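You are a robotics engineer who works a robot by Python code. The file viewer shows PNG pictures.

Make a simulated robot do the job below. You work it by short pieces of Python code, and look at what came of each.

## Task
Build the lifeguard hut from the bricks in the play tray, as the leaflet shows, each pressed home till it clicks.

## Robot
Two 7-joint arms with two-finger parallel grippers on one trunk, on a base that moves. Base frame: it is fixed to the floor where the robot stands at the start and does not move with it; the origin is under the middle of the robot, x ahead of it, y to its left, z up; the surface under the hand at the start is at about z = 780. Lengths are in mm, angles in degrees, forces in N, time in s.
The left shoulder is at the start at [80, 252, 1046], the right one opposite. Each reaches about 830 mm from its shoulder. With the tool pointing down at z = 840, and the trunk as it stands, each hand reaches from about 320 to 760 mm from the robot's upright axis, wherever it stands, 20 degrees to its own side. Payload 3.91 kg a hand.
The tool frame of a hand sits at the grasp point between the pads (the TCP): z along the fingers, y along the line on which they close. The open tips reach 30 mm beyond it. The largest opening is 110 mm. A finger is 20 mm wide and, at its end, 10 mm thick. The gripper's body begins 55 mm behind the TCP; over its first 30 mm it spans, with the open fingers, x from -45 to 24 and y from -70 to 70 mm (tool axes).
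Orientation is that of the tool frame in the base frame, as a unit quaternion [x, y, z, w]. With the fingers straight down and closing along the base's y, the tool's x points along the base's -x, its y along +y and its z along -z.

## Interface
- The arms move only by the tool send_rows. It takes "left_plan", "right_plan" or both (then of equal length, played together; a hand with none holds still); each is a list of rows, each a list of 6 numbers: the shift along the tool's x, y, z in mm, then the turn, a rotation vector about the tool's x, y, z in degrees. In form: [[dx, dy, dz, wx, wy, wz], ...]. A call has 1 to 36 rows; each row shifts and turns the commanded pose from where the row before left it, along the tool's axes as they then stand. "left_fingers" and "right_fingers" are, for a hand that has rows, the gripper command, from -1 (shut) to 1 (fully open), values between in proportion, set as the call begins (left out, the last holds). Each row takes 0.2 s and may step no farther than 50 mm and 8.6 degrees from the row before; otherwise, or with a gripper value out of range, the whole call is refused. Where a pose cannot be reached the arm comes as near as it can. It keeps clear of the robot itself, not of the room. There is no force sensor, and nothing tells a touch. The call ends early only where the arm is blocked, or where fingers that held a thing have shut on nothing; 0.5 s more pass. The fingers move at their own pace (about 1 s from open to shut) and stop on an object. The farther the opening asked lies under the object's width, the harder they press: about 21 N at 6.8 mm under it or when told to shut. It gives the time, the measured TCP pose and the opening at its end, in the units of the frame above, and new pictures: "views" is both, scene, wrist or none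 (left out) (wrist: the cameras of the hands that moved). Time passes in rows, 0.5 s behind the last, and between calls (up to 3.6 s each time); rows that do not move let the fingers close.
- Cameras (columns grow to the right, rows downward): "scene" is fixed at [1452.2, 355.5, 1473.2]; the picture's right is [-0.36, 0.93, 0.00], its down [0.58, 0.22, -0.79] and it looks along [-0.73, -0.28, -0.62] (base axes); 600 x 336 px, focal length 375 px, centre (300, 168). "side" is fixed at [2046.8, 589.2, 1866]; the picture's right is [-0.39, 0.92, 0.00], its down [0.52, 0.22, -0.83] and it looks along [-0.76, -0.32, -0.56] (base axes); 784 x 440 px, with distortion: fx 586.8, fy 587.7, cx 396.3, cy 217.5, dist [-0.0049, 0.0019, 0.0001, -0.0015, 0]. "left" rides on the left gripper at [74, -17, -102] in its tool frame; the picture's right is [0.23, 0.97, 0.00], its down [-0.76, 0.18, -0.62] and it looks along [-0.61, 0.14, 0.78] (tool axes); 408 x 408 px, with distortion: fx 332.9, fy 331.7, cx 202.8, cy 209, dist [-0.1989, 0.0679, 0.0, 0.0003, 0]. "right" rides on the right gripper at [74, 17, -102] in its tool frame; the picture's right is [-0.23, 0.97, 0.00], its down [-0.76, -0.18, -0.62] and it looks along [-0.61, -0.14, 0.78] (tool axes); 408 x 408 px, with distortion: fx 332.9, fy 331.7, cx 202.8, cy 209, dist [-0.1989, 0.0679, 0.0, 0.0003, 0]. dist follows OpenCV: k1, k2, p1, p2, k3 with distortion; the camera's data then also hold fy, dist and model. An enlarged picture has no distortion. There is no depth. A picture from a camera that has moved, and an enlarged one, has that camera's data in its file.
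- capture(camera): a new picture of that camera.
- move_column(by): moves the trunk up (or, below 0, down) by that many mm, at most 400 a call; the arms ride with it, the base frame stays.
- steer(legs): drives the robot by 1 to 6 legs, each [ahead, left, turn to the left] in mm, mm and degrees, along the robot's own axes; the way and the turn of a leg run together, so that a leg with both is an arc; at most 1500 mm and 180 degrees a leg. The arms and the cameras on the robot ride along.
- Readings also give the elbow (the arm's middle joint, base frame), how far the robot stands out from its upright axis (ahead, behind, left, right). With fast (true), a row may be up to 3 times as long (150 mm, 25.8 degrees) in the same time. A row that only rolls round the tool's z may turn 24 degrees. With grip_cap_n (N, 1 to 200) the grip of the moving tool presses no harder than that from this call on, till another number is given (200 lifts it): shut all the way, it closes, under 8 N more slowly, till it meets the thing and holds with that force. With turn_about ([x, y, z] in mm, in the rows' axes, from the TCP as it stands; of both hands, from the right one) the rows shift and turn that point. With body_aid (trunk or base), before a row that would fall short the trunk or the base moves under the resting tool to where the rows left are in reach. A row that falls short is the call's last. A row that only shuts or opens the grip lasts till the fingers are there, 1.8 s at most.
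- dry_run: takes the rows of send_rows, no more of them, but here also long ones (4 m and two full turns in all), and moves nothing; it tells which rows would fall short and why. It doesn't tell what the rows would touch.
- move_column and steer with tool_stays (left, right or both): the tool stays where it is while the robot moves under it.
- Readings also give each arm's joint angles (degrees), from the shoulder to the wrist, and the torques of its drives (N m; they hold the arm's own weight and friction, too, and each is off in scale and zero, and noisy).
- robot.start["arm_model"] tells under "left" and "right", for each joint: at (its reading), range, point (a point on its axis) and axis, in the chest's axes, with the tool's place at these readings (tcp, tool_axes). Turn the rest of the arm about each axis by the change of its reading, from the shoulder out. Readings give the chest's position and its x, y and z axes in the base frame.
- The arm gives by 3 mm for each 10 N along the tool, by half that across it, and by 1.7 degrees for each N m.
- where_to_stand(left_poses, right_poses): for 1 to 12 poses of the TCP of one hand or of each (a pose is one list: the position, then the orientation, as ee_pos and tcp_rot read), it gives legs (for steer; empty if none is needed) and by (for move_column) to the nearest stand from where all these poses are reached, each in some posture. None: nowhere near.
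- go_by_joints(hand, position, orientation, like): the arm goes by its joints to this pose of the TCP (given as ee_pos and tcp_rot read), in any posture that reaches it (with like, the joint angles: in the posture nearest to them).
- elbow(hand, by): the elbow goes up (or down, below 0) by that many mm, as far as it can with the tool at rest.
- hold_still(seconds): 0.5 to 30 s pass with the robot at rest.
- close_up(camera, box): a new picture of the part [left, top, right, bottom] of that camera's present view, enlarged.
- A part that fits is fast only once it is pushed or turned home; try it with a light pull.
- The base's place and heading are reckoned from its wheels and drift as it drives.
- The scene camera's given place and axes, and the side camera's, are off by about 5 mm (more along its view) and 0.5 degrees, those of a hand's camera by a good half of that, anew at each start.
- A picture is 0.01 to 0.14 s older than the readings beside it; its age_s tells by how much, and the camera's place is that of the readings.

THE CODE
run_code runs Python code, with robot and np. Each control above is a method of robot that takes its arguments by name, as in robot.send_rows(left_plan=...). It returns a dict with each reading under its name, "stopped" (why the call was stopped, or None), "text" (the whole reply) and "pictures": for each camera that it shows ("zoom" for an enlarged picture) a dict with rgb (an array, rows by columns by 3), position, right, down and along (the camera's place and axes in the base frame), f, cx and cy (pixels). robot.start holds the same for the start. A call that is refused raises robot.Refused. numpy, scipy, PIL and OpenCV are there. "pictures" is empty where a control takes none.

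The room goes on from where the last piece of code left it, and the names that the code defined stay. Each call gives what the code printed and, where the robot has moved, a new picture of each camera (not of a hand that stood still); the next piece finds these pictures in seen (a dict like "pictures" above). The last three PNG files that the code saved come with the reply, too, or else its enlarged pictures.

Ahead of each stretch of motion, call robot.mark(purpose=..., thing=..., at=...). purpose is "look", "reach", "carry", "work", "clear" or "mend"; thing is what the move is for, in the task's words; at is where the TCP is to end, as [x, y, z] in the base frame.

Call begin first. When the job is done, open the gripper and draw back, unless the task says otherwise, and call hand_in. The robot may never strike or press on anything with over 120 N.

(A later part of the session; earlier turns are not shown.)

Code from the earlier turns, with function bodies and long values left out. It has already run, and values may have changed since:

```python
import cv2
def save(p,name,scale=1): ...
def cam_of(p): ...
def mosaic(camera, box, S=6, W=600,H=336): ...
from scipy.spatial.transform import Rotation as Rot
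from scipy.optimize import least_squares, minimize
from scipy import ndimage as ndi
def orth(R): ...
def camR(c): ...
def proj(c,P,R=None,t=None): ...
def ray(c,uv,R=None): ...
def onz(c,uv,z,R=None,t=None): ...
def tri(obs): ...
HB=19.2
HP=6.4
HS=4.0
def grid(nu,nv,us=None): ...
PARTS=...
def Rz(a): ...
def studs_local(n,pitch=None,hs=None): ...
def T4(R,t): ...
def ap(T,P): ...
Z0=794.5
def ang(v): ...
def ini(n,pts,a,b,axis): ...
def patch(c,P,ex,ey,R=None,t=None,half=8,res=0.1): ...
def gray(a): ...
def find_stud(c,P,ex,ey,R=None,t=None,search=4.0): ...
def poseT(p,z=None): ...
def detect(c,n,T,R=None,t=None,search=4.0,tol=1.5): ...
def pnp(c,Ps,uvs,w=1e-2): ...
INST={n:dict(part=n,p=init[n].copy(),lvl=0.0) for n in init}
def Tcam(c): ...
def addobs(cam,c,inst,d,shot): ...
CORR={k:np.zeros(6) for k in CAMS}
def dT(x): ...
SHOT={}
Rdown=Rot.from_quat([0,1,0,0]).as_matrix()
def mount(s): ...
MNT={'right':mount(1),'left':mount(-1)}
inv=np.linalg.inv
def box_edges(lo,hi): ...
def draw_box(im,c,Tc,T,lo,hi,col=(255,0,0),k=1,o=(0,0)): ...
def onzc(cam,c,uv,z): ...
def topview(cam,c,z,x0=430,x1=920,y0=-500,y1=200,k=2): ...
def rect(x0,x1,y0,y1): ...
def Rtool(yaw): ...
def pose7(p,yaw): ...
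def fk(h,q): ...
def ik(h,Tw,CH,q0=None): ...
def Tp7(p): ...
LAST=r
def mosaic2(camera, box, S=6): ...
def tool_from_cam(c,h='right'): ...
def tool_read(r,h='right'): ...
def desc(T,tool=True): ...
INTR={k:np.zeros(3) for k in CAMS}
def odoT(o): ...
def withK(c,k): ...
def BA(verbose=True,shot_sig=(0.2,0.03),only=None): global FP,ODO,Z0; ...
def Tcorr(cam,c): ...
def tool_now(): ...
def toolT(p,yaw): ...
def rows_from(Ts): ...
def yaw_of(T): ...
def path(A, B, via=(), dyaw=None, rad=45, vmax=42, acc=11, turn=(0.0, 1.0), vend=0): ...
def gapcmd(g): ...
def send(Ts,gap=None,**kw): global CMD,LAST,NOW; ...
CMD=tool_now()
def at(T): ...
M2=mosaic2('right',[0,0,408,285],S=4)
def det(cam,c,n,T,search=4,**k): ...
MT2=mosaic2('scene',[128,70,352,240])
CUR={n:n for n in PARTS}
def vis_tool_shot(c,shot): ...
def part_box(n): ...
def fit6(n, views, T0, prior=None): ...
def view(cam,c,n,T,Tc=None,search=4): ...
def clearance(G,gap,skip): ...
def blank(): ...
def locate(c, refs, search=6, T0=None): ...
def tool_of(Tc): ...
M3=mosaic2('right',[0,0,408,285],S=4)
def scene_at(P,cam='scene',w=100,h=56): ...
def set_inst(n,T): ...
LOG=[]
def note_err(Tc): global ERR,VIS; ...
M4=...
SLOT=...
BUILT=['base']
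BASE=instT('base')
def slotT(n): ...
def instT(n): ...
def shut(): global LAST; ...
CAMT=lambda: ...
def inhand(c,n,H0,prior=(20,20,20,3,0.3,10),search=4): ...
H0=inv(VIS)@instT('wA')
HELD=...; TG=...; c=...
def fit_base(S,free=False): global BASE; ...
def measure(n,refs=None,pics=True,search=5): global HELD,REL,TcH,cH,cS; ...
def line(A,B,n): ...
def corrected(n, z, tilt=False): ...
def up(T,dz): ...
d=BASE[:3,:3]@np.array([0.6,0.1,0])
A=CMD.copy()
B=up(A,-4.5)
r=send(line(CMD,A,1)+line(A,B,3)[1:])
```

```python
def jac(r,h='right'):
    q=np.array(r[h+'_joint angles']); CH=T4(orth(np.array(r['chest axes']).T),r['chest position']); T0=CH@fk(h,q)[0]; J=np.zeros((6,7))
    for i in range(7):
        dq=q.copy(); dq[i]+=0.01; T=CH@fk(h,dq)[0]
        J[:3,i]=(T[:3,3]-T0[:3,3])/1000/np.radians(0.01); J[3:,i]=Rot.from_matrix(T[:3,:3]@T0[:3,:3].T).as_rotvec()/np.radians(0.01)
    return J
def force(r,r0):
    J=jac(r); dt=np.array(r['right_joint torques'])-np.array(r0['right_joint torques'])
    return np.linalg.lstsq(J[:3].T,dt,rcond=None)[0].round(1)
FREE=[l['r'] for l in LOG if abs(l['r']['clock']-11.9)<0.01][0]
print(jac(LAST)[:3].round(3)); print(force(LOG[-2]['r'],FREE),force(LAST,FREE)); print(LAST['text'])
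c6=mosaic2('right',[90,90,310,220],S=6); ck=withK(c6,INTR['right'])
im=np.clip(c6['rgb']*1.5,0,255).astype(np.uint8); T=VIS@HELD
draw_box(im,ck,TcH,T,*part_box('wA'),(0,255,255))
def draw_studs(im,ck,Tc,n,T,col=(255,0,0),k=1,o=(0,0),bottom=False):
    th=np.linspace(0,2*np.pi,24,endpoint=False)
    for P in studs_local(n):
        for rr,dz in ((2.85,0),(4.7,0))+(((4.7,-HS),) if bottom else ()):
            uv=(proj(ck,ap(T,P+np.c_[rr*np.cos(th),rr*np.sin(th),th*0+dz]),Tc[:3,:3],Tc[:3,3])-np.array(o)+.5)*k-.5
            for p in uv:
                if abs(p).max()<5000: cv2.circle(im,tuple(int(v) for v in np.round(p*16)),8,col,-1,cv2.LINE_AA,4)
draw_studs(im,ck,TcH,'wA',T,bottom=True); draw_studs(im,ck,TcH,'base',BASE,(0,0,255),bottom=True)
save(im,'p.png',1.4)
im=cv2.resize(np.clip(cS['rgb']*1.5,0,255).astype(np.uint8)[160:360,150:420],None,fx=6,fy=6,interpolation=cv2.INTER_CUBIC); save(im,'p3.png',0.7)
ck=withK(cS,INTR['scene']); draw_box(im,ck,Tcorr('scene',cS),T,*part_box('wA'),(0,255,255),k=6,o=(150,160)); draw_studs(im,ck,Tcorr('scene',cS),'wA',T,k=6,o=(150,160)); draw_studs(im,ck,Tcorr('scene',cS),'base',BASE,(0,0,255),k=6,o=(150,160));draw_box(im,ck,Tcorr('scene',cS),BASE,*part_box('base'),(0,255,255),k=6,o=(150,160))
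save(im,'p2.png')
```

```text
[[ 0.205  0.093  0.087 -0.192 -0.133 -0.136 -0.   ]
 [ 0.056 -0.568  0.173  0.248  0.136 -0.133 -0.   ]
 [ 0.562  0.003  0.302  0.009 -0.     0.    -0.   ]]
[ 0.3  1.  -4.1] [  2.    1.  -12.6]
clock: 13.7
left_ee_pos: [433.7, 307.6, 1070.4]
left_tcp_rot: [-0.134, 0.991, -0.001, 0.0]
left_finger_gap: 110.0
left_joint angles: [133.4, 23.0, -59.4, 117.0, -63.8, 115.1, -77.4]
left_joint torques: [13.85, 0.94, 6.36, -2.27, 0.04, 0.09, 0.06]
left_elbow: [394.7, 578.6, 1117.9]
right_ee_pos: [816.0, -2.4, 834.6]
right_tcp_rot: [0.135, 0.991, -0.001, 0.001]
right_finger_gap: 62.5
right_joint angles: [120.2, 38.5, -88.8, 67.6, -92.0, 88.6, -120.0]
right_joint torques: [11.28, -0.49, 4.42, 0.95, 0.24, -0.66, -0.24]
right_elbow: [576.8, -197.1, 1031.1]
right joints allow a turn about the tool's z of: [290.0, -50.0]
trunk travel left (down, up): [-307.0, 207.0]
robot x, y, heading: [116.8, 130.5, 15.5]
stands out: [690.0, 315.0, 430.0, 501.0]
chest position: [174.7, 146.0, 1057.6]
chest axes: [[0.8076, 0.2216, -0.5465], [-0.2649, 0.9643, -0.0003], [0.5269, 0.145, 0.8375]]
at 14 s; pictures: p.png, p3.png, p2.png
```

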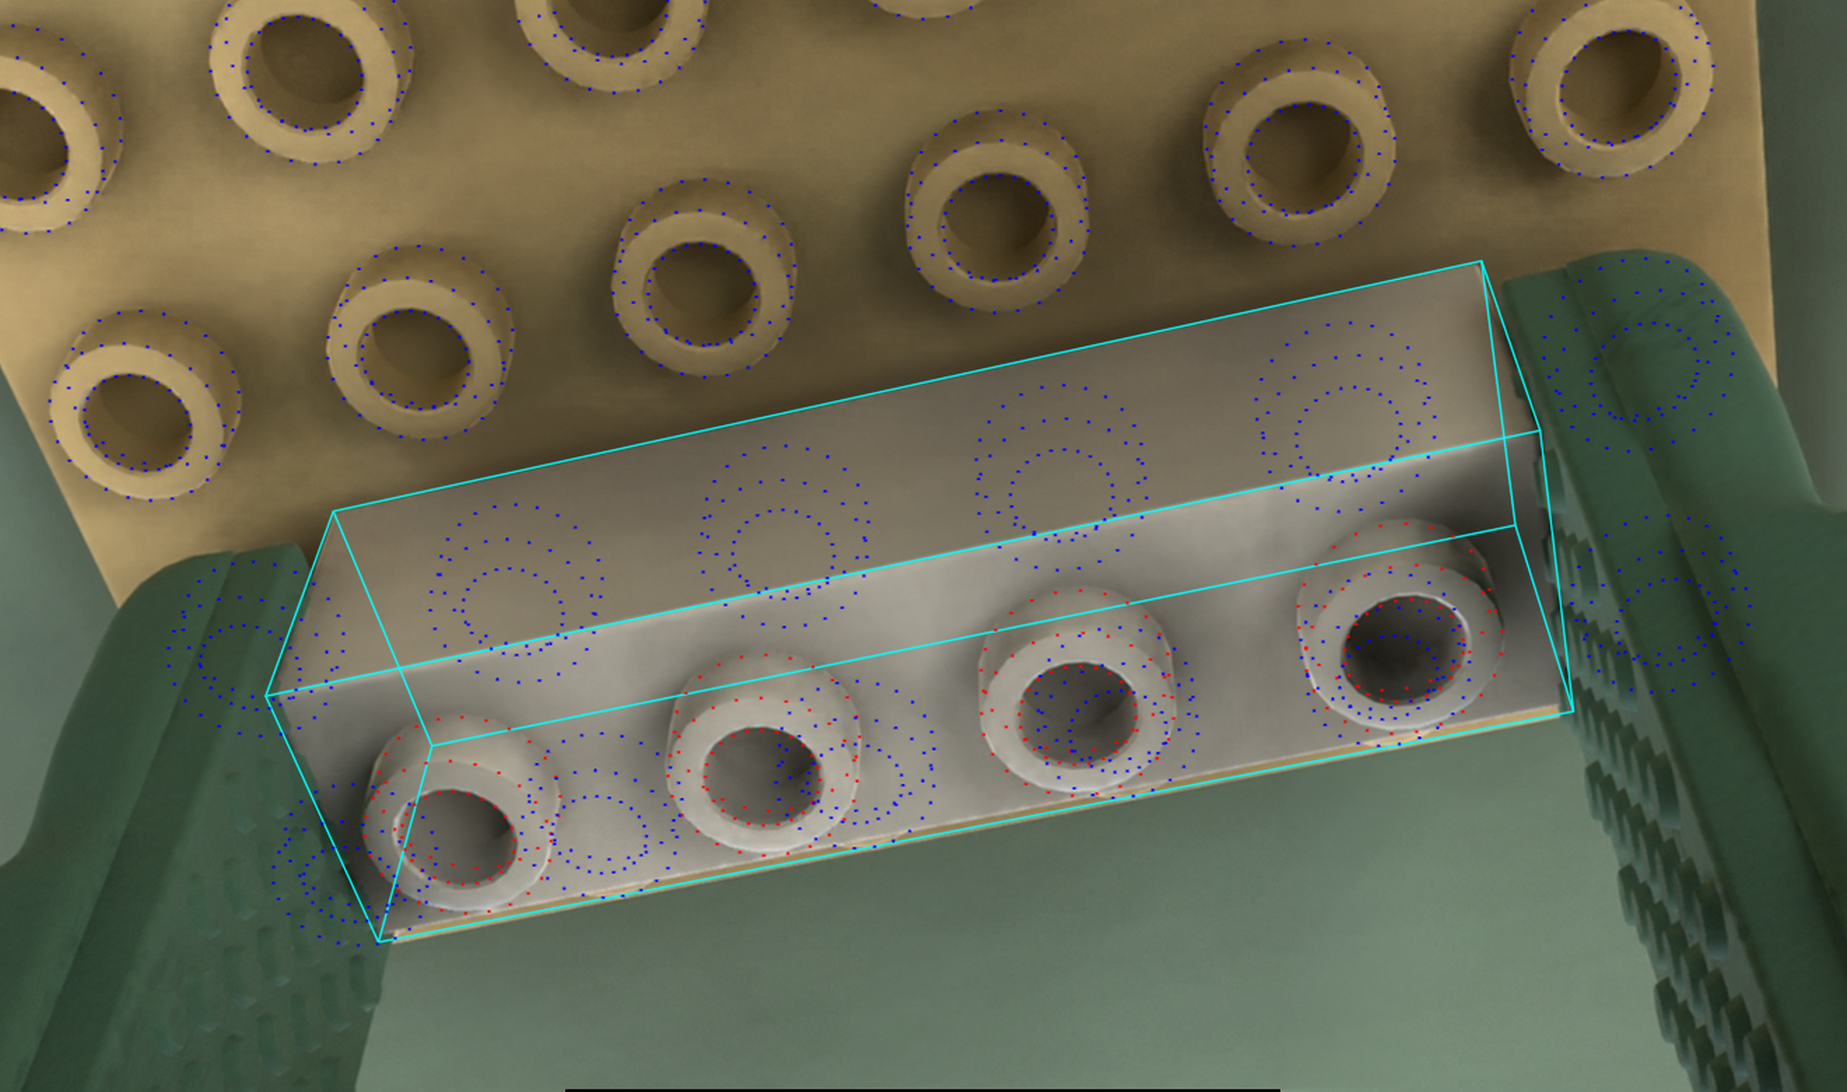

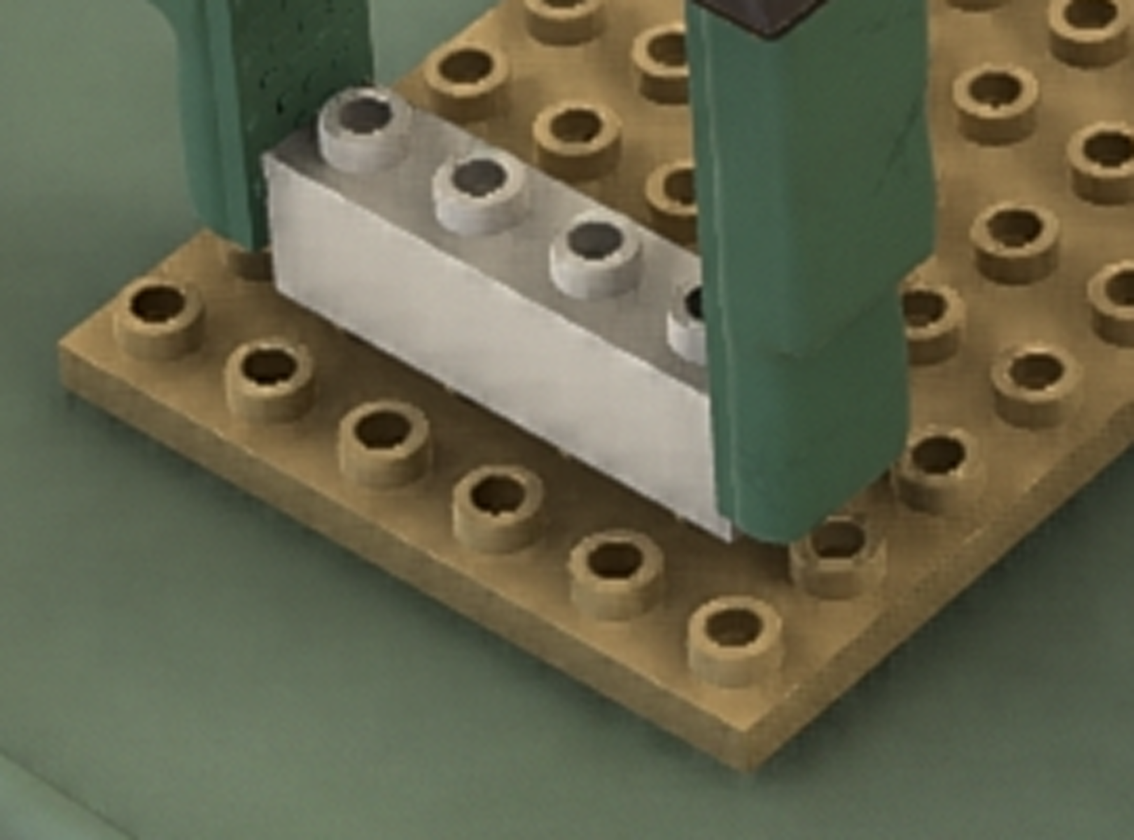

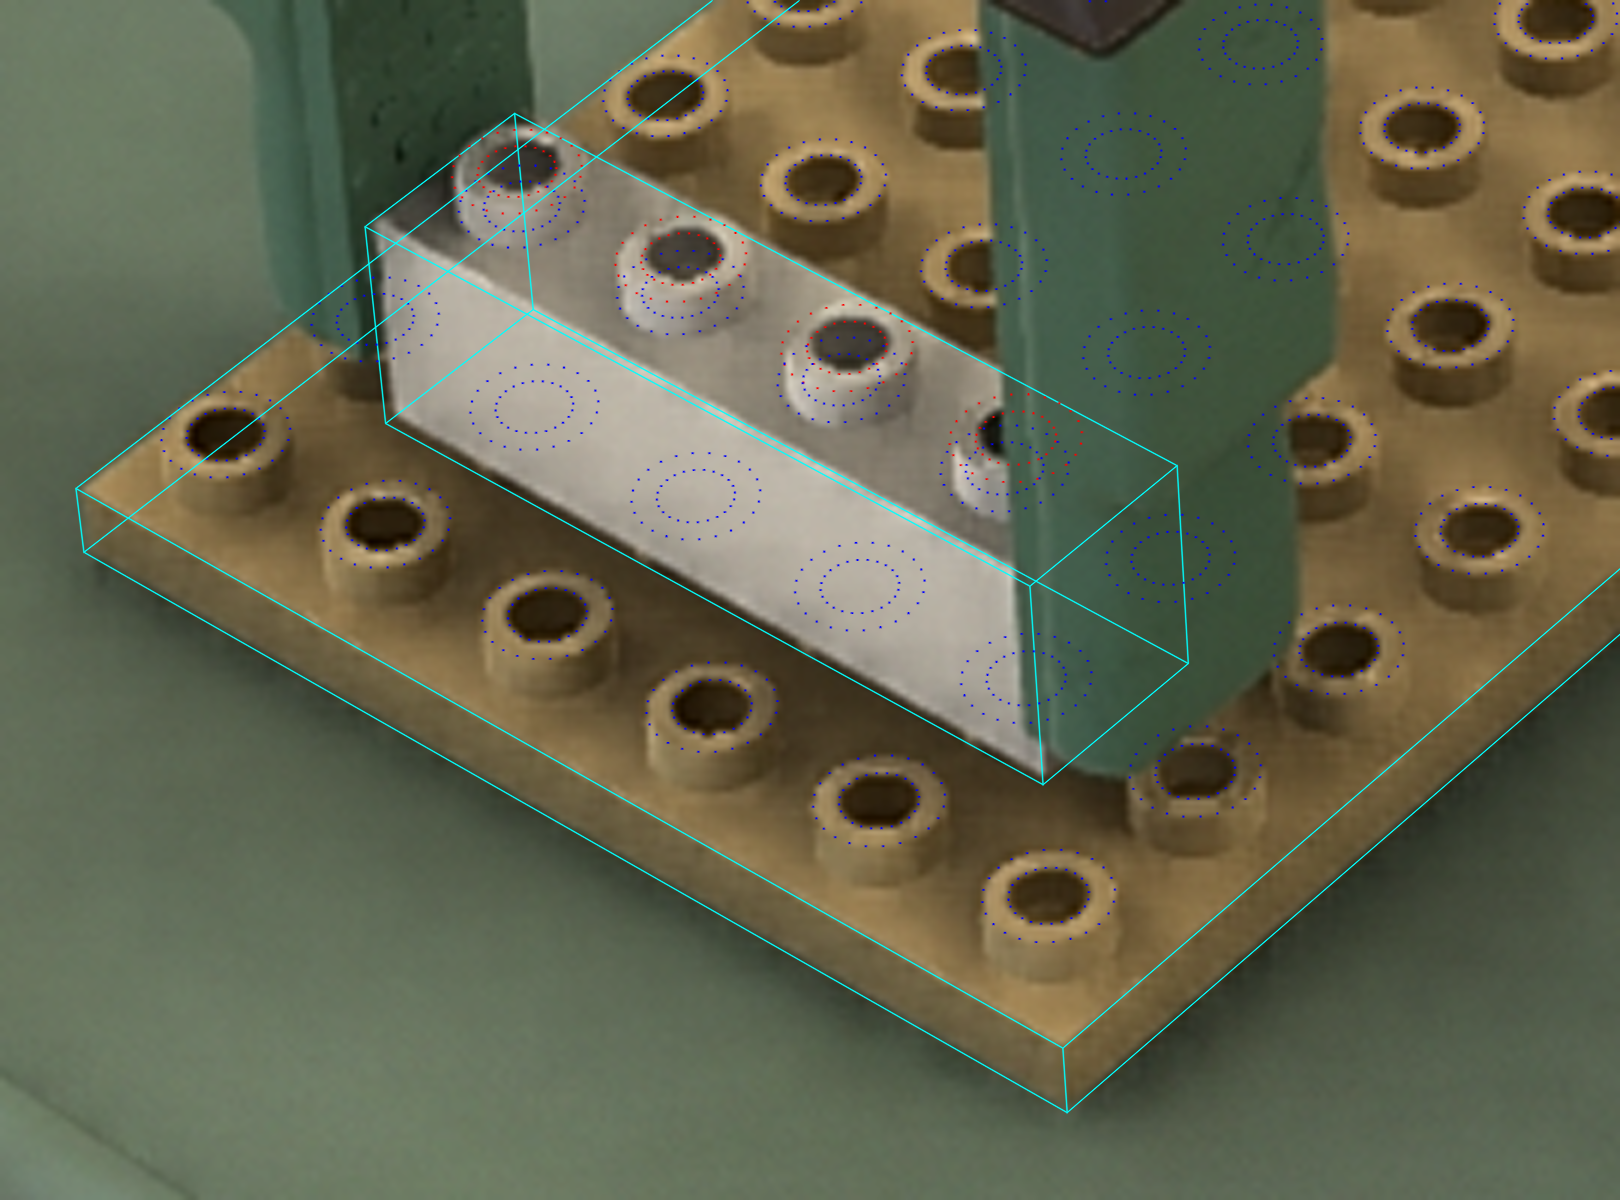

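```python
d=BASE[:3,:3]@np.array([0.3,-0.4,0]); B=CMD.copy(); B[:3,3]+=d+[0,0,-7]
r=send(line(CMD,B,4)); print('force',force(LAST,FREE))
measure('wA')
```

```text
t 14.8 stopped None gap 62.7 q [120.0, 38.6, -88.7, 67.6, -92.1, 88.3, -120.2] tau [7.3, -0.34, 1.79, 0.45, 0.04, -0.79, -0.15]
 cmd  [816.41  -4.94 820.89] yaw -15.69 tilt [-0.  0.]
 cam  [815.29  -4.11 834.3 ] yaw -15.59 tilt [-0.01 -0.34]
 read [814.4   -5.78 834.9 ] yaw -15.79 tilt [ 0.08 -0.24]
force [  3.6   0.7 -20.5]
 base 34 [763.51   9.71 786.85] yaw -15.52 tilt [-0. -0.] rms 0.12
 refs {'base': (20, 0.31)}
 vis  [815.89  -4.46 834.44] yaw -15.67 tilt [ 0.01 -0.51] err [-0.51  0.48 13.55]
 in hand 4 studs [  0.68  -0.13 -37.44] yaw 0.32 tilt [ 0.38 -0.07] rms 0.15
 part vs slot (hand cam) [-0.74  0.33  3.77] yaw 0.18 tilt [ 0.53 -0.55]
 part vs slot (both)     [-0.93  0.34  4.05] yaw 0.10 tilt [ 0.44 -0.56] 3 0.35
at 15 s; pictures: scene, side, p.png
```

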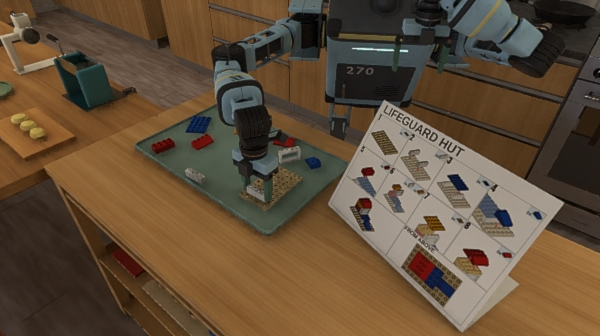

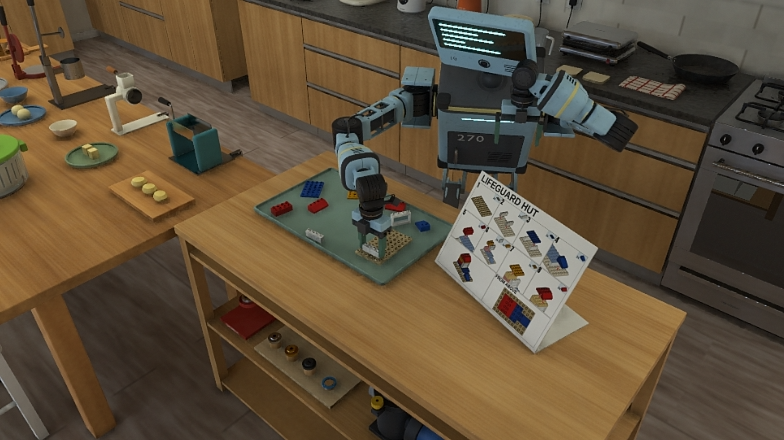

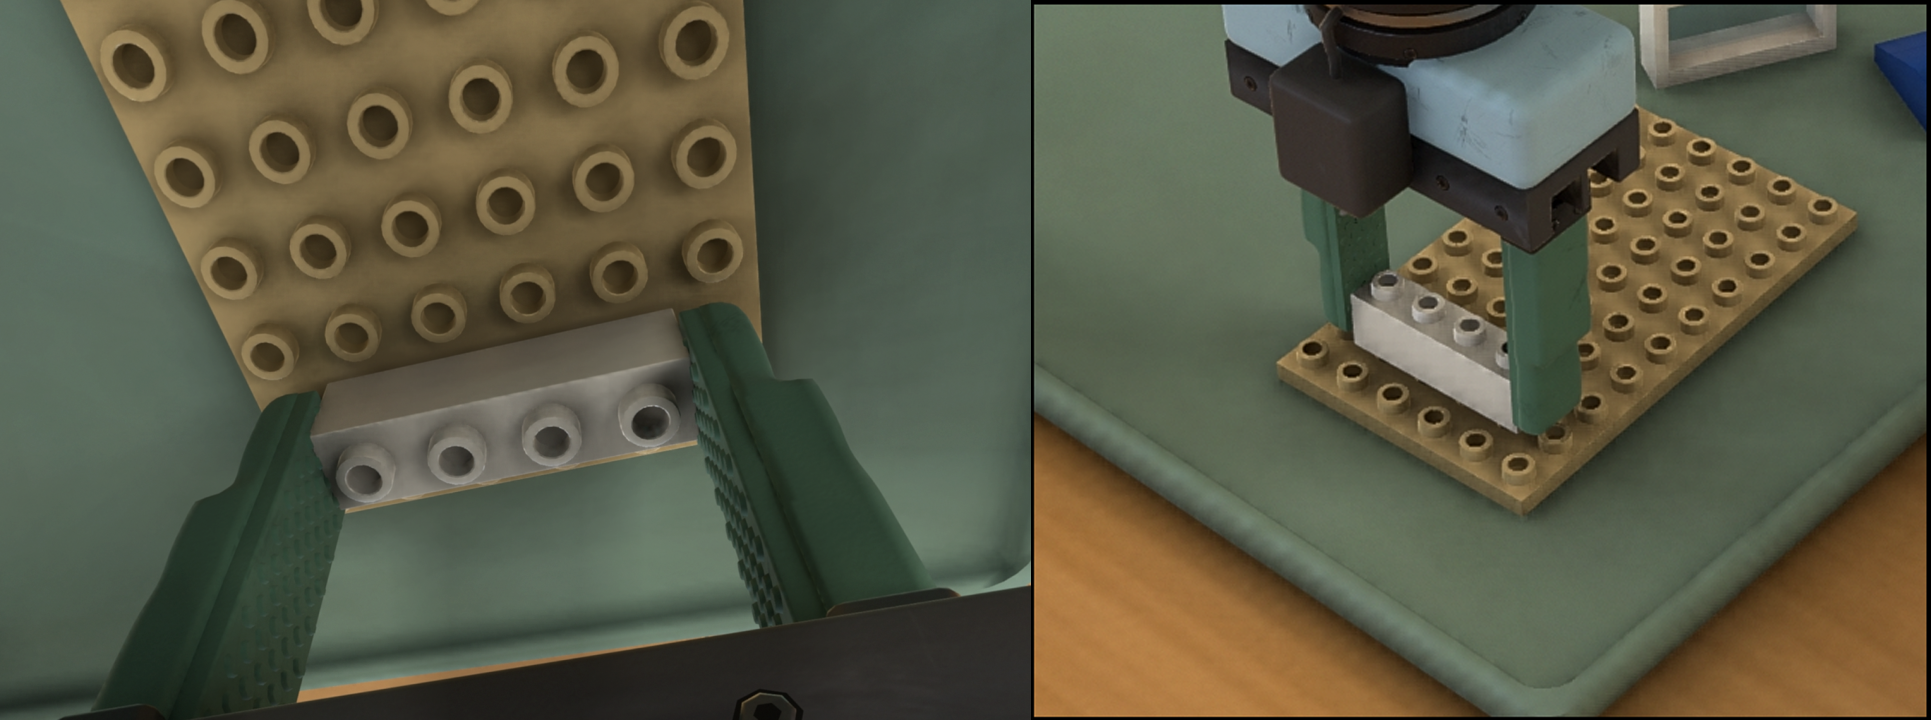

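```python
def rectify(ck,Tc,T,o,ex,ey,xr,yr,res=0.05):
    X,Y=np.meshgrid(np.arange(xr[0],xr[1],res),np.arange(yr[0],yr[1],res))
    pts=ap(T,np.array(o,float)+X.reshape(-1,1)*np.array(ex,float)+Y.reshape(-1,1)*np.array(ey,float))
    uv=proj(ck,pts,Tc[:3,:3],Tc[:3,3]).astype(np.float32)
    return cv2.remap(ck['rgb'],uv[:,0].reshape(X.shape),uv[:,1].reshape(X.shape),cv2.INTER_CUBIC)
def edge(ck,Tc,T,o,along,across,half,rng=1.5,res=0.02):
    im=rectify(ck,Tc,T,o,across,np.array(along)*10,(-rng,rng),(-half/10,half/10),res).astype(float).mean(0)
    g=np.linalg.norm(np.gradient(ndi.gaussian_filter1d(im,3,axis=0),axis=0),axis=1); s=np.arange(len(g))*res-rng
    pk=[i for i in range(1,len(g)-1) if g[i]>g[i-1] and g[i]>=g[i+1] and g[i]>0.35*g.max()]
    return [(round(float(s[i]),2),round(float(g[i]),1)) for i in pk]
Tc4=locate(M4,['yplate','bplate','wA']); k4=withK(M4,INTR['right']); kH=withK(cH,INTR['right']); kS=withK(cS,INTR['scene'])
for nm,ck,Tc_,T in (('rest',k4,Tc4,instT('wA')),('held',kH,TcH,VIS@HELD)):
    print(nm)
    for y in(-16,0,16):
        print(' near bottom',edge(ck,Tc_,T,(-8,y,0),(0,1,0),(1,0,0),6),' near top',edge(ck,Tc_,T,(-8,y,HB),(0,1,0),(1,0,0),6),' far top',edge(ck,Tc_,T,(8,y,HB),(0,1,0),(1,0,0),2))
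for y in(-16,0,16): print('scene bottom',edge(kS,Tcorr('scene',cS),VIS@HELD,(8,y,0),(0,1,0),(1,0,0),6,rng=3),'rest wB',edge(withK(MT2,INTR['scene']),Tcorr('scene',cS),instT('wB'),(8,y,0),(0,1,0),(1,0,0),6,rng=3))
k2=withK(M2,INTR['right']); Tc2=Tcorr('right',M2)@dT(SHOT['r2'])
for nm,ck,Tc_ in(('M2',k2,Tc2),('M4',k4,Tc4)):
    T=instT('yplate'); print(nm,'cam in part',ap(inv(T),Tc_[:3,3]).round(1),edge(ck,Tc_,T,(32,-16 if nm=='M4' else 16,HP),(0,1,0),(1,0,0),3),edge(ck,Tc_,T,(16,-32 if nm=='M4' else 32,HP),(1,0,0),(0,1,0),3))
print('base side',ap(inv(BASE),TcH[:3,3]).round(1),edge(kH,TcH,BASE,(16,48,HP),(1,0,0),(0,1,0),3),edge(kH,TcH,BASE,(16,-48,HP),(1,0,0),(0,1,0),3))
kk=withK(MT2,INTR['scene']);Ts_=Tcorr('scene',cS);print('base scene',ap(inv(BASE),Ts_[:3,3]).round(1),edge(kk,Ts_,BASE,(-80,0,HP),(0,1,0),(1,0,0),2,rng=3),edge(kk,Ts_,BASE,(80,0,HP),(0,1,0),(1,0,0),30,rng=3),edge(kk,Ts_,BASE,(80,0,0),(0,1,0),(1,0,0),30,rng=3))
a=rectify(kH,TcH,BASE,(24,-8,HP+HS),(1,0,0),(0,1,0),(-8,24),(-8,8),0.03); b=rectify(k4,Tc4,instT('wA'),(0,0,HB+HS),(1,0,0),(0,1,0),(-22,10),(0,16),0.03)
save(np.clip(np.vstack([a,b])*1.6,0,255),'p.png')
```

```text
refs {'yplate': (2, 0.17), 'bplate': (8, 0.25), 'wA': (4, 0.22)}
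rest
 near bottom [(0.1, 4.2)]  near top [(-0.04, 2.8)]  far top [(-0.48, 9.8)]
 near bottom [(0.1, 4.0)]  near top [(-0.02, 3.3)]  far top [(-0.46, 9.0)]
 near bottom [(0.1, 3.9)]  near top [(-0.02, 3.4)]  far top [(-0.44, 9.7)]
held
 near bottom [(0.42, 2.9)]  near top [(-0.06, 3.3)]  far top [(-0.24, 3.2), (0.64, 4.6)]
 near bottom [(0.42, 3.0)]  near top [(-0.06, 3.4)]  far top [(-0.26, 3.8), (0.6, 3.8)]
 near bottom [(0.42, 3.0)]  near top [(-0.08, 3.6)]  far top [(-0.52, 2.1), (-0.26, 2.2), (0.56, 4.5)]
scene bottom [(-0.68, 3.7)] rest wB [(-0.32, 0.9)]
scene bottom [(-0.5, 3.9)] rest wB [(-2.86, 0.3), (-0.32, 0.8)]
scene bottom [(-0.34, 3.7)] rest wB [(-0.36, 0.9)]
M2 cam in part [[ 54.4  33.2 174.8]] [] []
M4 cam in part [[ -0.7  -7.4 139. ]] [(-0.22, 5.5)] [(0.22, 5.8)]
base side [[-19.4  18.6 148.3]] [(-0.26, 6.9)] [(0.38, 5.1)]
base scene [[575.8 519.3 683.2]] [(0.3, 1.5)] [(-0.12, 2.1)] [(-0.36, 1.0)]
at 15 s; pictures: p.png
```

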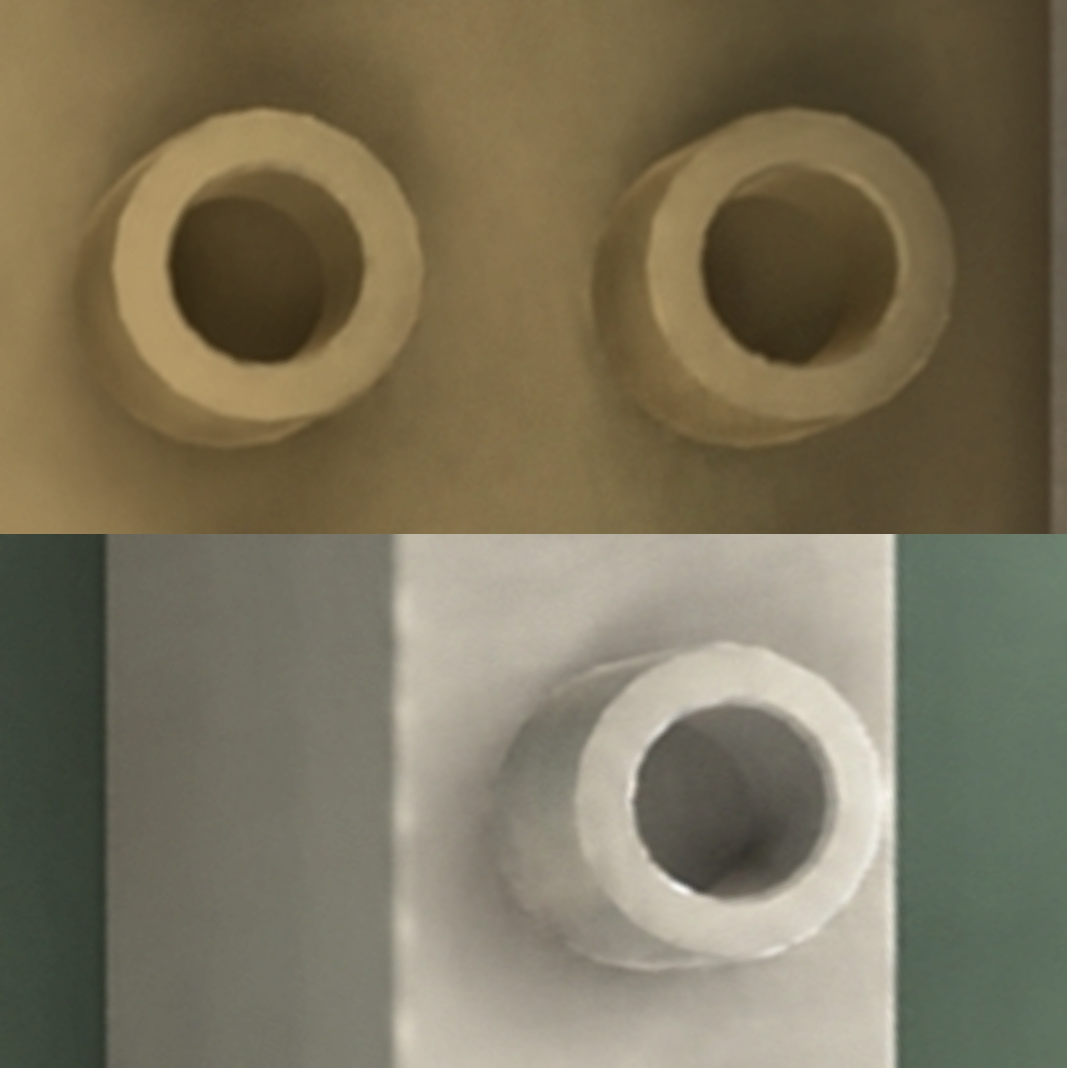

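```python
HS=4.4; INS=0.2
for nm,cc,TT,refs in(('r3',M3,None,['yplate','bplate','rsA']),('r5',c,None,['base'])):
    Tc_=locate(cc,refs)
    for n in refs: addobs('right',cc,CUR[n],detect(withK(cc,INTR['right']),n,instT(n),Tc_[:3,:3],Tc_[:3,3],search=2),nm)
BA(shot_sig=(1.2,0.08)); BASE=poseT(INST['base']['p'])
def edge_pts(ck,Tc,T,o,along,across,half,n=3,rng=1.2):
    out=[]; along=np.array(along,float); across=np.array(across,float)
    for s in np.linspace(-half,half,2*n+1)[1::2]:
        oo=np.array(o,float)+s*along; pk=edge(ck,Tc,T,oo,along,across,half/n*0.8,rng)
        if pk:
            e,g=max(pk,key=lambda p:p[1])
            if g>0.6: out.append(proj(ck,ap(T,oo+e*across),Tc[:3,:3],Tc[:3,3])[0])
    return out
def fit_held(n,T0,cH,TcH,others,useedge=True):
    p=PARTS[n]; L=studs_local(n); kH=withK(cH,INTR['right'])
    vh=view('right',cH,n,T0,TcH,search=2); vo=[view(cam,cc,n,T0,search=2) for cam,cc in others]; vo=[v for v in vo if v[2]]
    sx=np.sign(ap(inv(T0),TcH[:3,3])[0,0]); eo=np.array([sx*(8*p['nu']-INS-0.08),0,0])
    E=edge_pts(kH,TcH,T0,eo,(0,1,0),(1,0,0),8*p['nv']-6) if useedge and len(p['g'])<=4 else []
    def f(x):
        T=T0@dT(x); Ls=L.copy(); m=L[list(vh[2])].mean(0); Ls=m+(Ls-m)*(1+x[6]/100)
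        r=[(proj(kH,ap(T,Ls[list(vh[2])]),TcH[:3,:3],TcH[:3,3])-[v['uv'] for v in vh[2].values()]).ravel()/0.35]
        for ck,Tc,d in vo: r.append((proj(ck,ap(T,L[list(d)]),Tc[:3,:3],Tc[:3,3])-[v['uv'] for v in d.values()]).ravel()/0.15)
        if E:
            a,b=proj(kH,ap(T,[eo-[0,20,0],eo+[0,20,0]]),TcH[:3,:3],TcH[:3,3]); t=(b-a)/np.linalg.norm(b-a)
            r.append(np.array([t[0]*(e-a)[1]-t[1]*(e-a)[0] for e in E])/0.7)
        r.append(x/[5,5,5,1,1.0,3,0.3]); return np.concatenate(r)
    s=least_squares(f,np.zeros(7),loss='soft_l1',f_scale=2.0)
    return T0@dT(s.x),'hand %d, others %s, edge %d, scale %.2f, chi %.2f'%(len(vh[2]),[len(v[2]) for v in vo],len(E),s.x[6],np.sqrt(np.mean(s.fun[:-7]**2)))
def measure(n,refs=None,pics=True,search=5,new=True):
    global HELD,REL,cH,cS,cD,TcH
    P=(BASE@slotT(n))[:3,3]
    if new: cS=scene_at(P*0.7+BASE[:3,3]*0.3,h=80); cD=scene_at(P+[0,0,10],'side'); cH=mosaic2('right',[0,0,408,285],S=4)
    fit_base(cS); TcH=locate(cH,refs or BUILT,search=search); note_err(TcH); HELD=inhand(cH,n,HELD)
    T,msg=fit_held(n,VIS@HELD,cH,TcH,[('scene',cS),('side',cD)]); HELD=inv(VIS)@T
    REL=inv(BASE@slotT(n))@T; print(' PART vs SEAT',desc(REL,False),msg); print(' held',desc(T4(Rdown,[0,0,0])@HELD,False))
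    if pics:
        a=cv2.resize(np.clip(cH['rgb']*1.25,0,255).astype(np.uint8),(859,600),interpolation=cv2.INTER_AREA); b=cv2.resize(np.clip(cS['rgb']*1.4,0,255).astype(np.uint8),(750,600),interpolation=cv2.INTER_CUBIC)
        save(np.hstack([a,b]),'p.png')
    else: blank()
measure('wA',pics=False)
```

```text
refs {'yplate': (2, 0.17), 'bplate': (12, 0.11), 'rsA': (2, 0.11)}
 refs {'base': (18, 0.22)}
scene [-1.23  5.89 -1.39 -0.27  0.33 -0.44] +- [1.57 1.02 2.69 0.15 0.09 0.04] K [-0.7 -0.1 -0.5] [2.5 1.3 2.5]
side [-0.3   1.83 -2.41 -0.34 -0.01 -0.21] +- [2.21 1.07 4.76 0.15 0.12 0.04] K [-0.8 -0.9 -0.9] [2.6 1.9 2.7]
left [-0.05  2.72 -0.21 -0.14  0.05  0.19] +- [0.45 0.46 0.85 0.17 0.15 0.07] K [ 0.1  0.1 -0.9] [3.7 2.4 2.4]
right [1.04 0.24 1.05 0.09 0.07 0.04] +- [0.18 0.24 0.71 0.1  0.06 0.05] K [ 2.7 -0.4  0.1] [2.1 0.5 1.6]
Z0 786.4 0.8 finger [ 9.63 55.11 30.  ] odo [-0.59 -0.85 -0.3 ]
base [763.58   9.75 -15.53] [1.01 0.97 0.07]
bplate [ 566.84 -350.18   17.39] [1.05 0.93 0.07]
yplate [ 530.07 -194.85   21.06] [1.01 0.92 0.07]
wA [ 611.46 -205.05  -39.6 ] [1.01 0.93 0.12]
wB [ 808.34 -202.9   -14.48] [1.02 0.99 0.2 ]
yel [ 618.32 -118.5   -47.13] [1.   0.93 0.08]
red [ 721.72 -376.35   62.2 ] [1.07 0.96 0.2 ]
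rsA [ 658.27 -275.98   70.25] [1.03 0.94 0.11]
rsB [559.22 -40.7    3.83] [0.99 0.92 0.1 ]
win [631.08   8.73  42.37] [1.   0.93 0.11]
bslope [ 622.62   79.41 -135.18] [1.02 0.93 0.26]
{'sc': 0.07, 'sd': 0.07, 'r0': 0.1, 'l0': 0.07, 'r1': 0.09, 'r2': 0.07, 'r3': 0.08, 'r5': 0.2}
  shot r0 [-0.55  0.1  -0.33  0.03  0.03  0.02]
  shot l0 [ 0.55 -0.21  0.18 -0.01  0.02  0.  ]
  shot r1 [-1.32 -1.08 -1.    0.01 -0.07 -0.04]
  shot r2 [ 0.91 -0.44 -0.64  0.03  0.03  0.02]
  shot r3 [ 0.35 -0.07 -0.29 -0.    0.03 -0.07]
  shot r5 [ 0.14  0.69  0.72 -0.04 -0.02  0.07]
 base 34 [763.64   9.81 786.4 ] yaw -15.53 tilt [0. 0.] rms 0.12
 refs {'base': (20, 0.27)}
 vis  [816.07  -4.36 834.33] yaw -15.68 tilt [-0.   -0.48] err [-0.33  0.58 13.44]
 in hand 4 studs [  0.66  -0.13 -37.81] yaw 0.32 tilt [ 0.38 -0.07] rms 0.15
 PART vs SEAT [-0.5   0.28  4.1 ] yaw -0.12 tilt [ 0.13 -1.69] hand 4, others [3, 3], edge 3, scale -0.40, chi 0.95
 held [  0.89  -0.19 -37.44] yaw 0.04 tilt [ 0.   -1.23]
at 15 s; pictures: b.png
```

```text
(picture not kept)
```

```python
TG=BASE@slotT('wA')@inv(HELD); print(desc(TG))
B=TG.copy(); B[:3,3]+=np.array([0,0,3.2])-np.array([0.6,-0.3,-0.6])
robot.mark(purpose='work',thing='first white 1x4 brick: ease it onto the studs',at=at(TG))
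A=CMD.copy(); A[2,3]=B[2,3]-1
r=send(line(CMD,A,2)+line(A,B,2)[1:]); print('force',force(LAST,FREE))
measure('wA')
```

```text
[817.56  -4.97 830.25] yaw -15.56 tilt [0.32 1.18]
t 16.2 stopped None gap 62.7 q [120.1, 38.3, -88.5, 66.4, -91.2, 89.3, -121.1] tau [17.88, 0.25, 7.23, 0.85, 0.15, -0.1, -0.16]
 cmd  [816.96  -4.67 834.05] yaw -15.56 tilt [0.32 1.18]
 cam  [817.02  -6.18 833.95] yaw -15.59 tilt [0.35 0.99]
 read [815.8   -5.81 834.2 ] yaw -15.70 tilt [0.14 1.02]
force [ 0.5 -0.8 -0.5]
 base 34 [763.22   9.02 786.4 ] yaw -15.59 tilt [0. 0.] rms 0.12
 refs {'base': (20, 0.3)}
 vis  [817.09  -5.8  834.48] yaw -15.67 tilt [0.24 0.95] err [ 0.13 -1.12  0.42]
 in hand 4 studs [  1.17  -0.23 -37.87] yaw 0.14 tilt [ 0.11 -1.23] rms 0.17
 PART vs SEAT [0.1  0.08 4.36] yaw 0.05 tilt [ 0.09 -0.4 ] hand 4, others [3, 3], edge 3, scale -0.46, chi 0.58
 held [  0.86  -0.12 -37.31] yaw 0.13 tilt [ 0.11 -1.38]
at 16 s; pictures: scene, side, p.png
```

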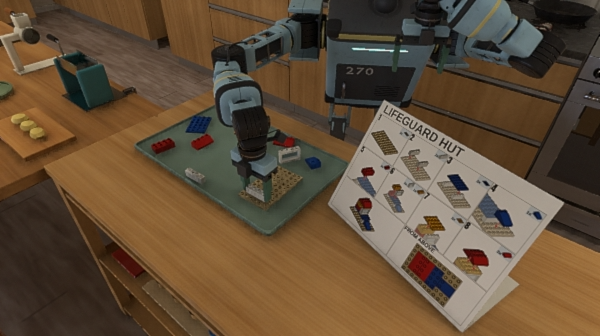

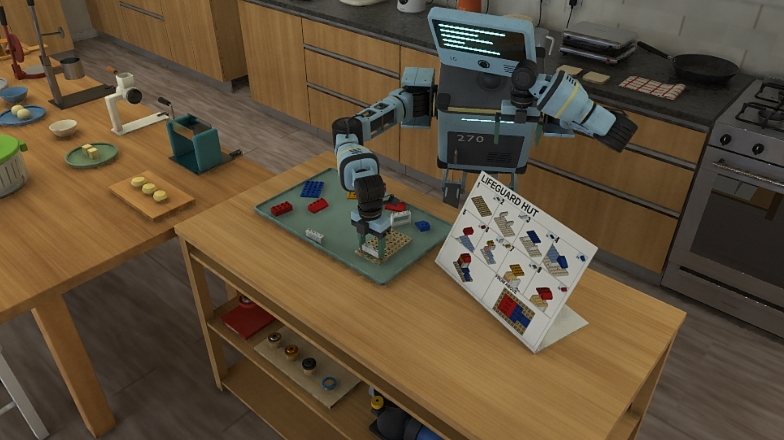

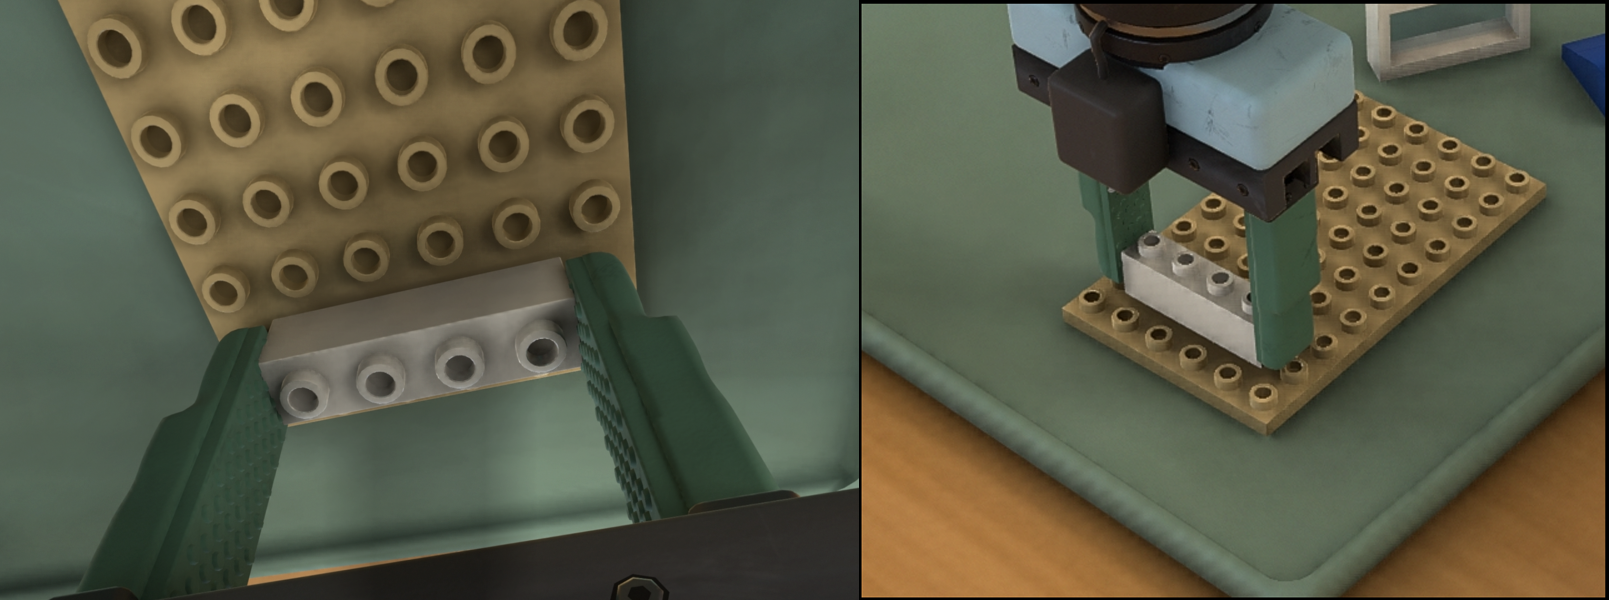

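```python
robot.mark(purpose='work',thing='first white 1x4 brick: press home',at=at(TG))
r=send(line(CMD,up(CMD,-9),4)); print('force',force(LAST,FREE))
measure('wA')
```

```text
t 17.3 stopped None gap 62.7 q [119.7, 38.1, -88.5, 66.3, -91.5, 89.0, -121.0] tau [13.35, -1.71, 5.41, 1.0, 0.58, -0.38, -0.16]
 cmd  [816.96  -4.67 825.05] yaw -15.56 tilt [0.32 1.18]
 cam  [816.86  -6.38 831.27] yaw -15.72 tilt [0.16 0.81]
 read [815.8   -6.51 830.7 ] yaw -15.70 tilt [0.11 0.79]
force [ 1.4  2.4 -9.1]
 base 35 [763.22   9.26 786.4 ] yaw -15.56 tilt [-0.  0.] rms 0.27
 refs {'base': (20, 0.29)}
 vis  [817.09  -5.44 831.3 ] yaw -15.73 tilt [0.12 0.74] err [ 0.13 -0.76  6.24]
 in hand 4 studs [  1.24  -0.25 -37.88] yaw 0.13 tilt [ 0.09 -1.38] rms 0.17
 PART vs SEAT [0.13 0.12 1.37] yaw 0.02 tilt [ 0.04 -0.67] hand 4, others [3, 3], edge 3, scale -0.57, chi 1.14
 held [  0.78  -0.12 -37.13] yaw 0.18 tilt [ 0.13 -1.42]
at 17 s; pictures: scene, right, side, p.png
```

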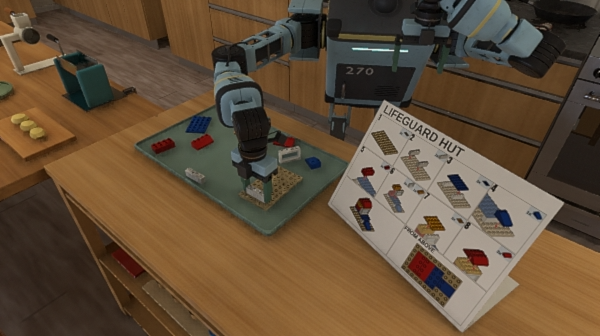

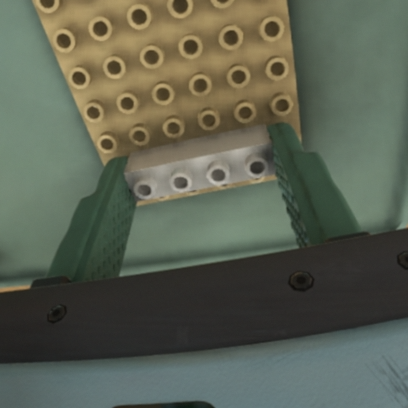

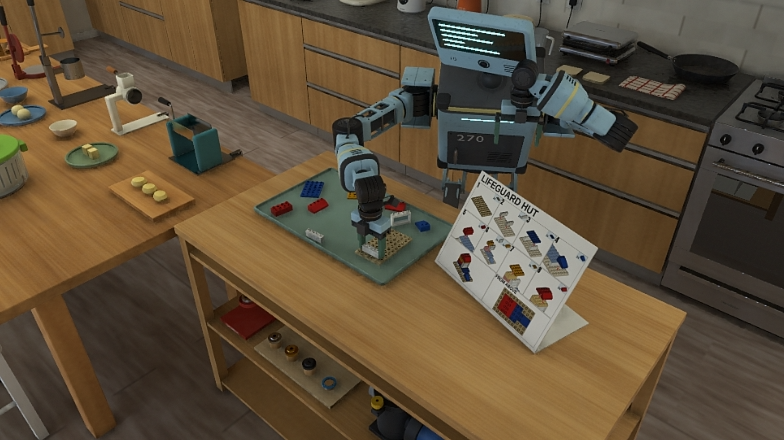

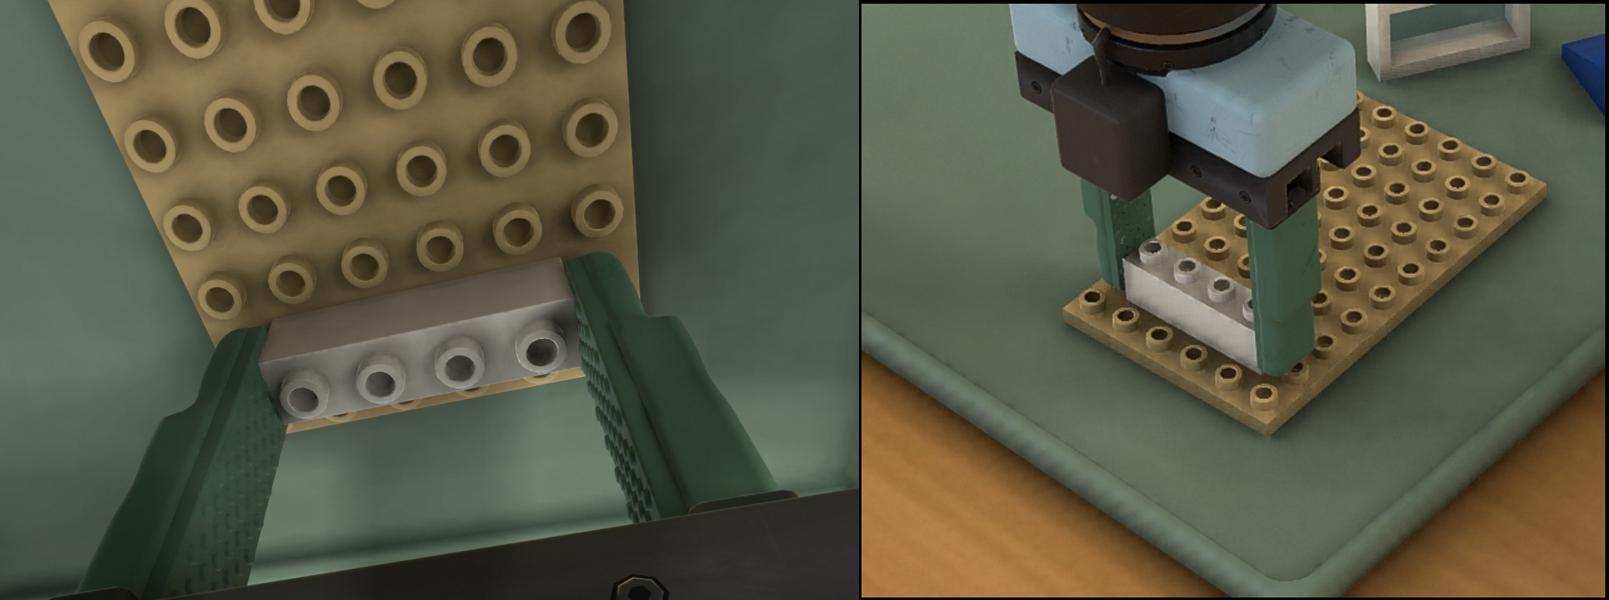

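```python
fit_base(cS,free=True)
r=send(line(CMD,up(CMD,-8),3)); print('force',force(LAST,FREE))
measure('wA'); fit_base(cS,free=True)
```

```text
base 35 [763.78   9.52 786.93] yaw -15.53 tilt [-0.03 -0.02] rms 0.27
t 18.0 stopped None gap 62.7 q [119.5, 38.0, -88.4, 66.0, -91.6, 88.7, -121.2] tau [6.62, -2.79, 2.29, 1.04, 0.45, -0.82, -0.18]
 cmd  [816.96  -4.67 817.05] yaw -15.56 tilt [0.32 1.18]
 cam  [816.75  -5.11 830.66] yaw -15.65 tilt [0.27 0.67]
 read [816.4   -5.11 829.3 ] yaw -15.70 tilt [0.21 0.66]
force [  3.2   4.5 -21.8]
 base 35 [763.29   9.32 786.4 ] yaw -15.53 tilt [0. 0.] rms 0.33
 refs {'base': (20, 0.27)}
 vis  [817.07  -5.43 830.19] yaw -15.69 tilt [0.25 0.58] err [ 0.11 -0.76 13.14]
 in hand 4 studs [  1.24  -0.21 -37.82] yaw 0.23 tilt [ 0.27 -1.42] rms 0.15
 PART vs SEAT [0.25 0.08 0.03] yaw -0.05 tilt [ 0.23 -0.68] hand 4, others [3, 3], edge 3, scale -0.41, chi 0.73
 held [  0.89  -0.16 -37.36] yaw 0.12 tilt [ 0.15 -1.31]
 base 35 [763.8    9.56 786.88] yaw -15.52 tilt [ 0.03 -0.02] rms 0.32
at 18 s; pictures: scene, side, p.png
```

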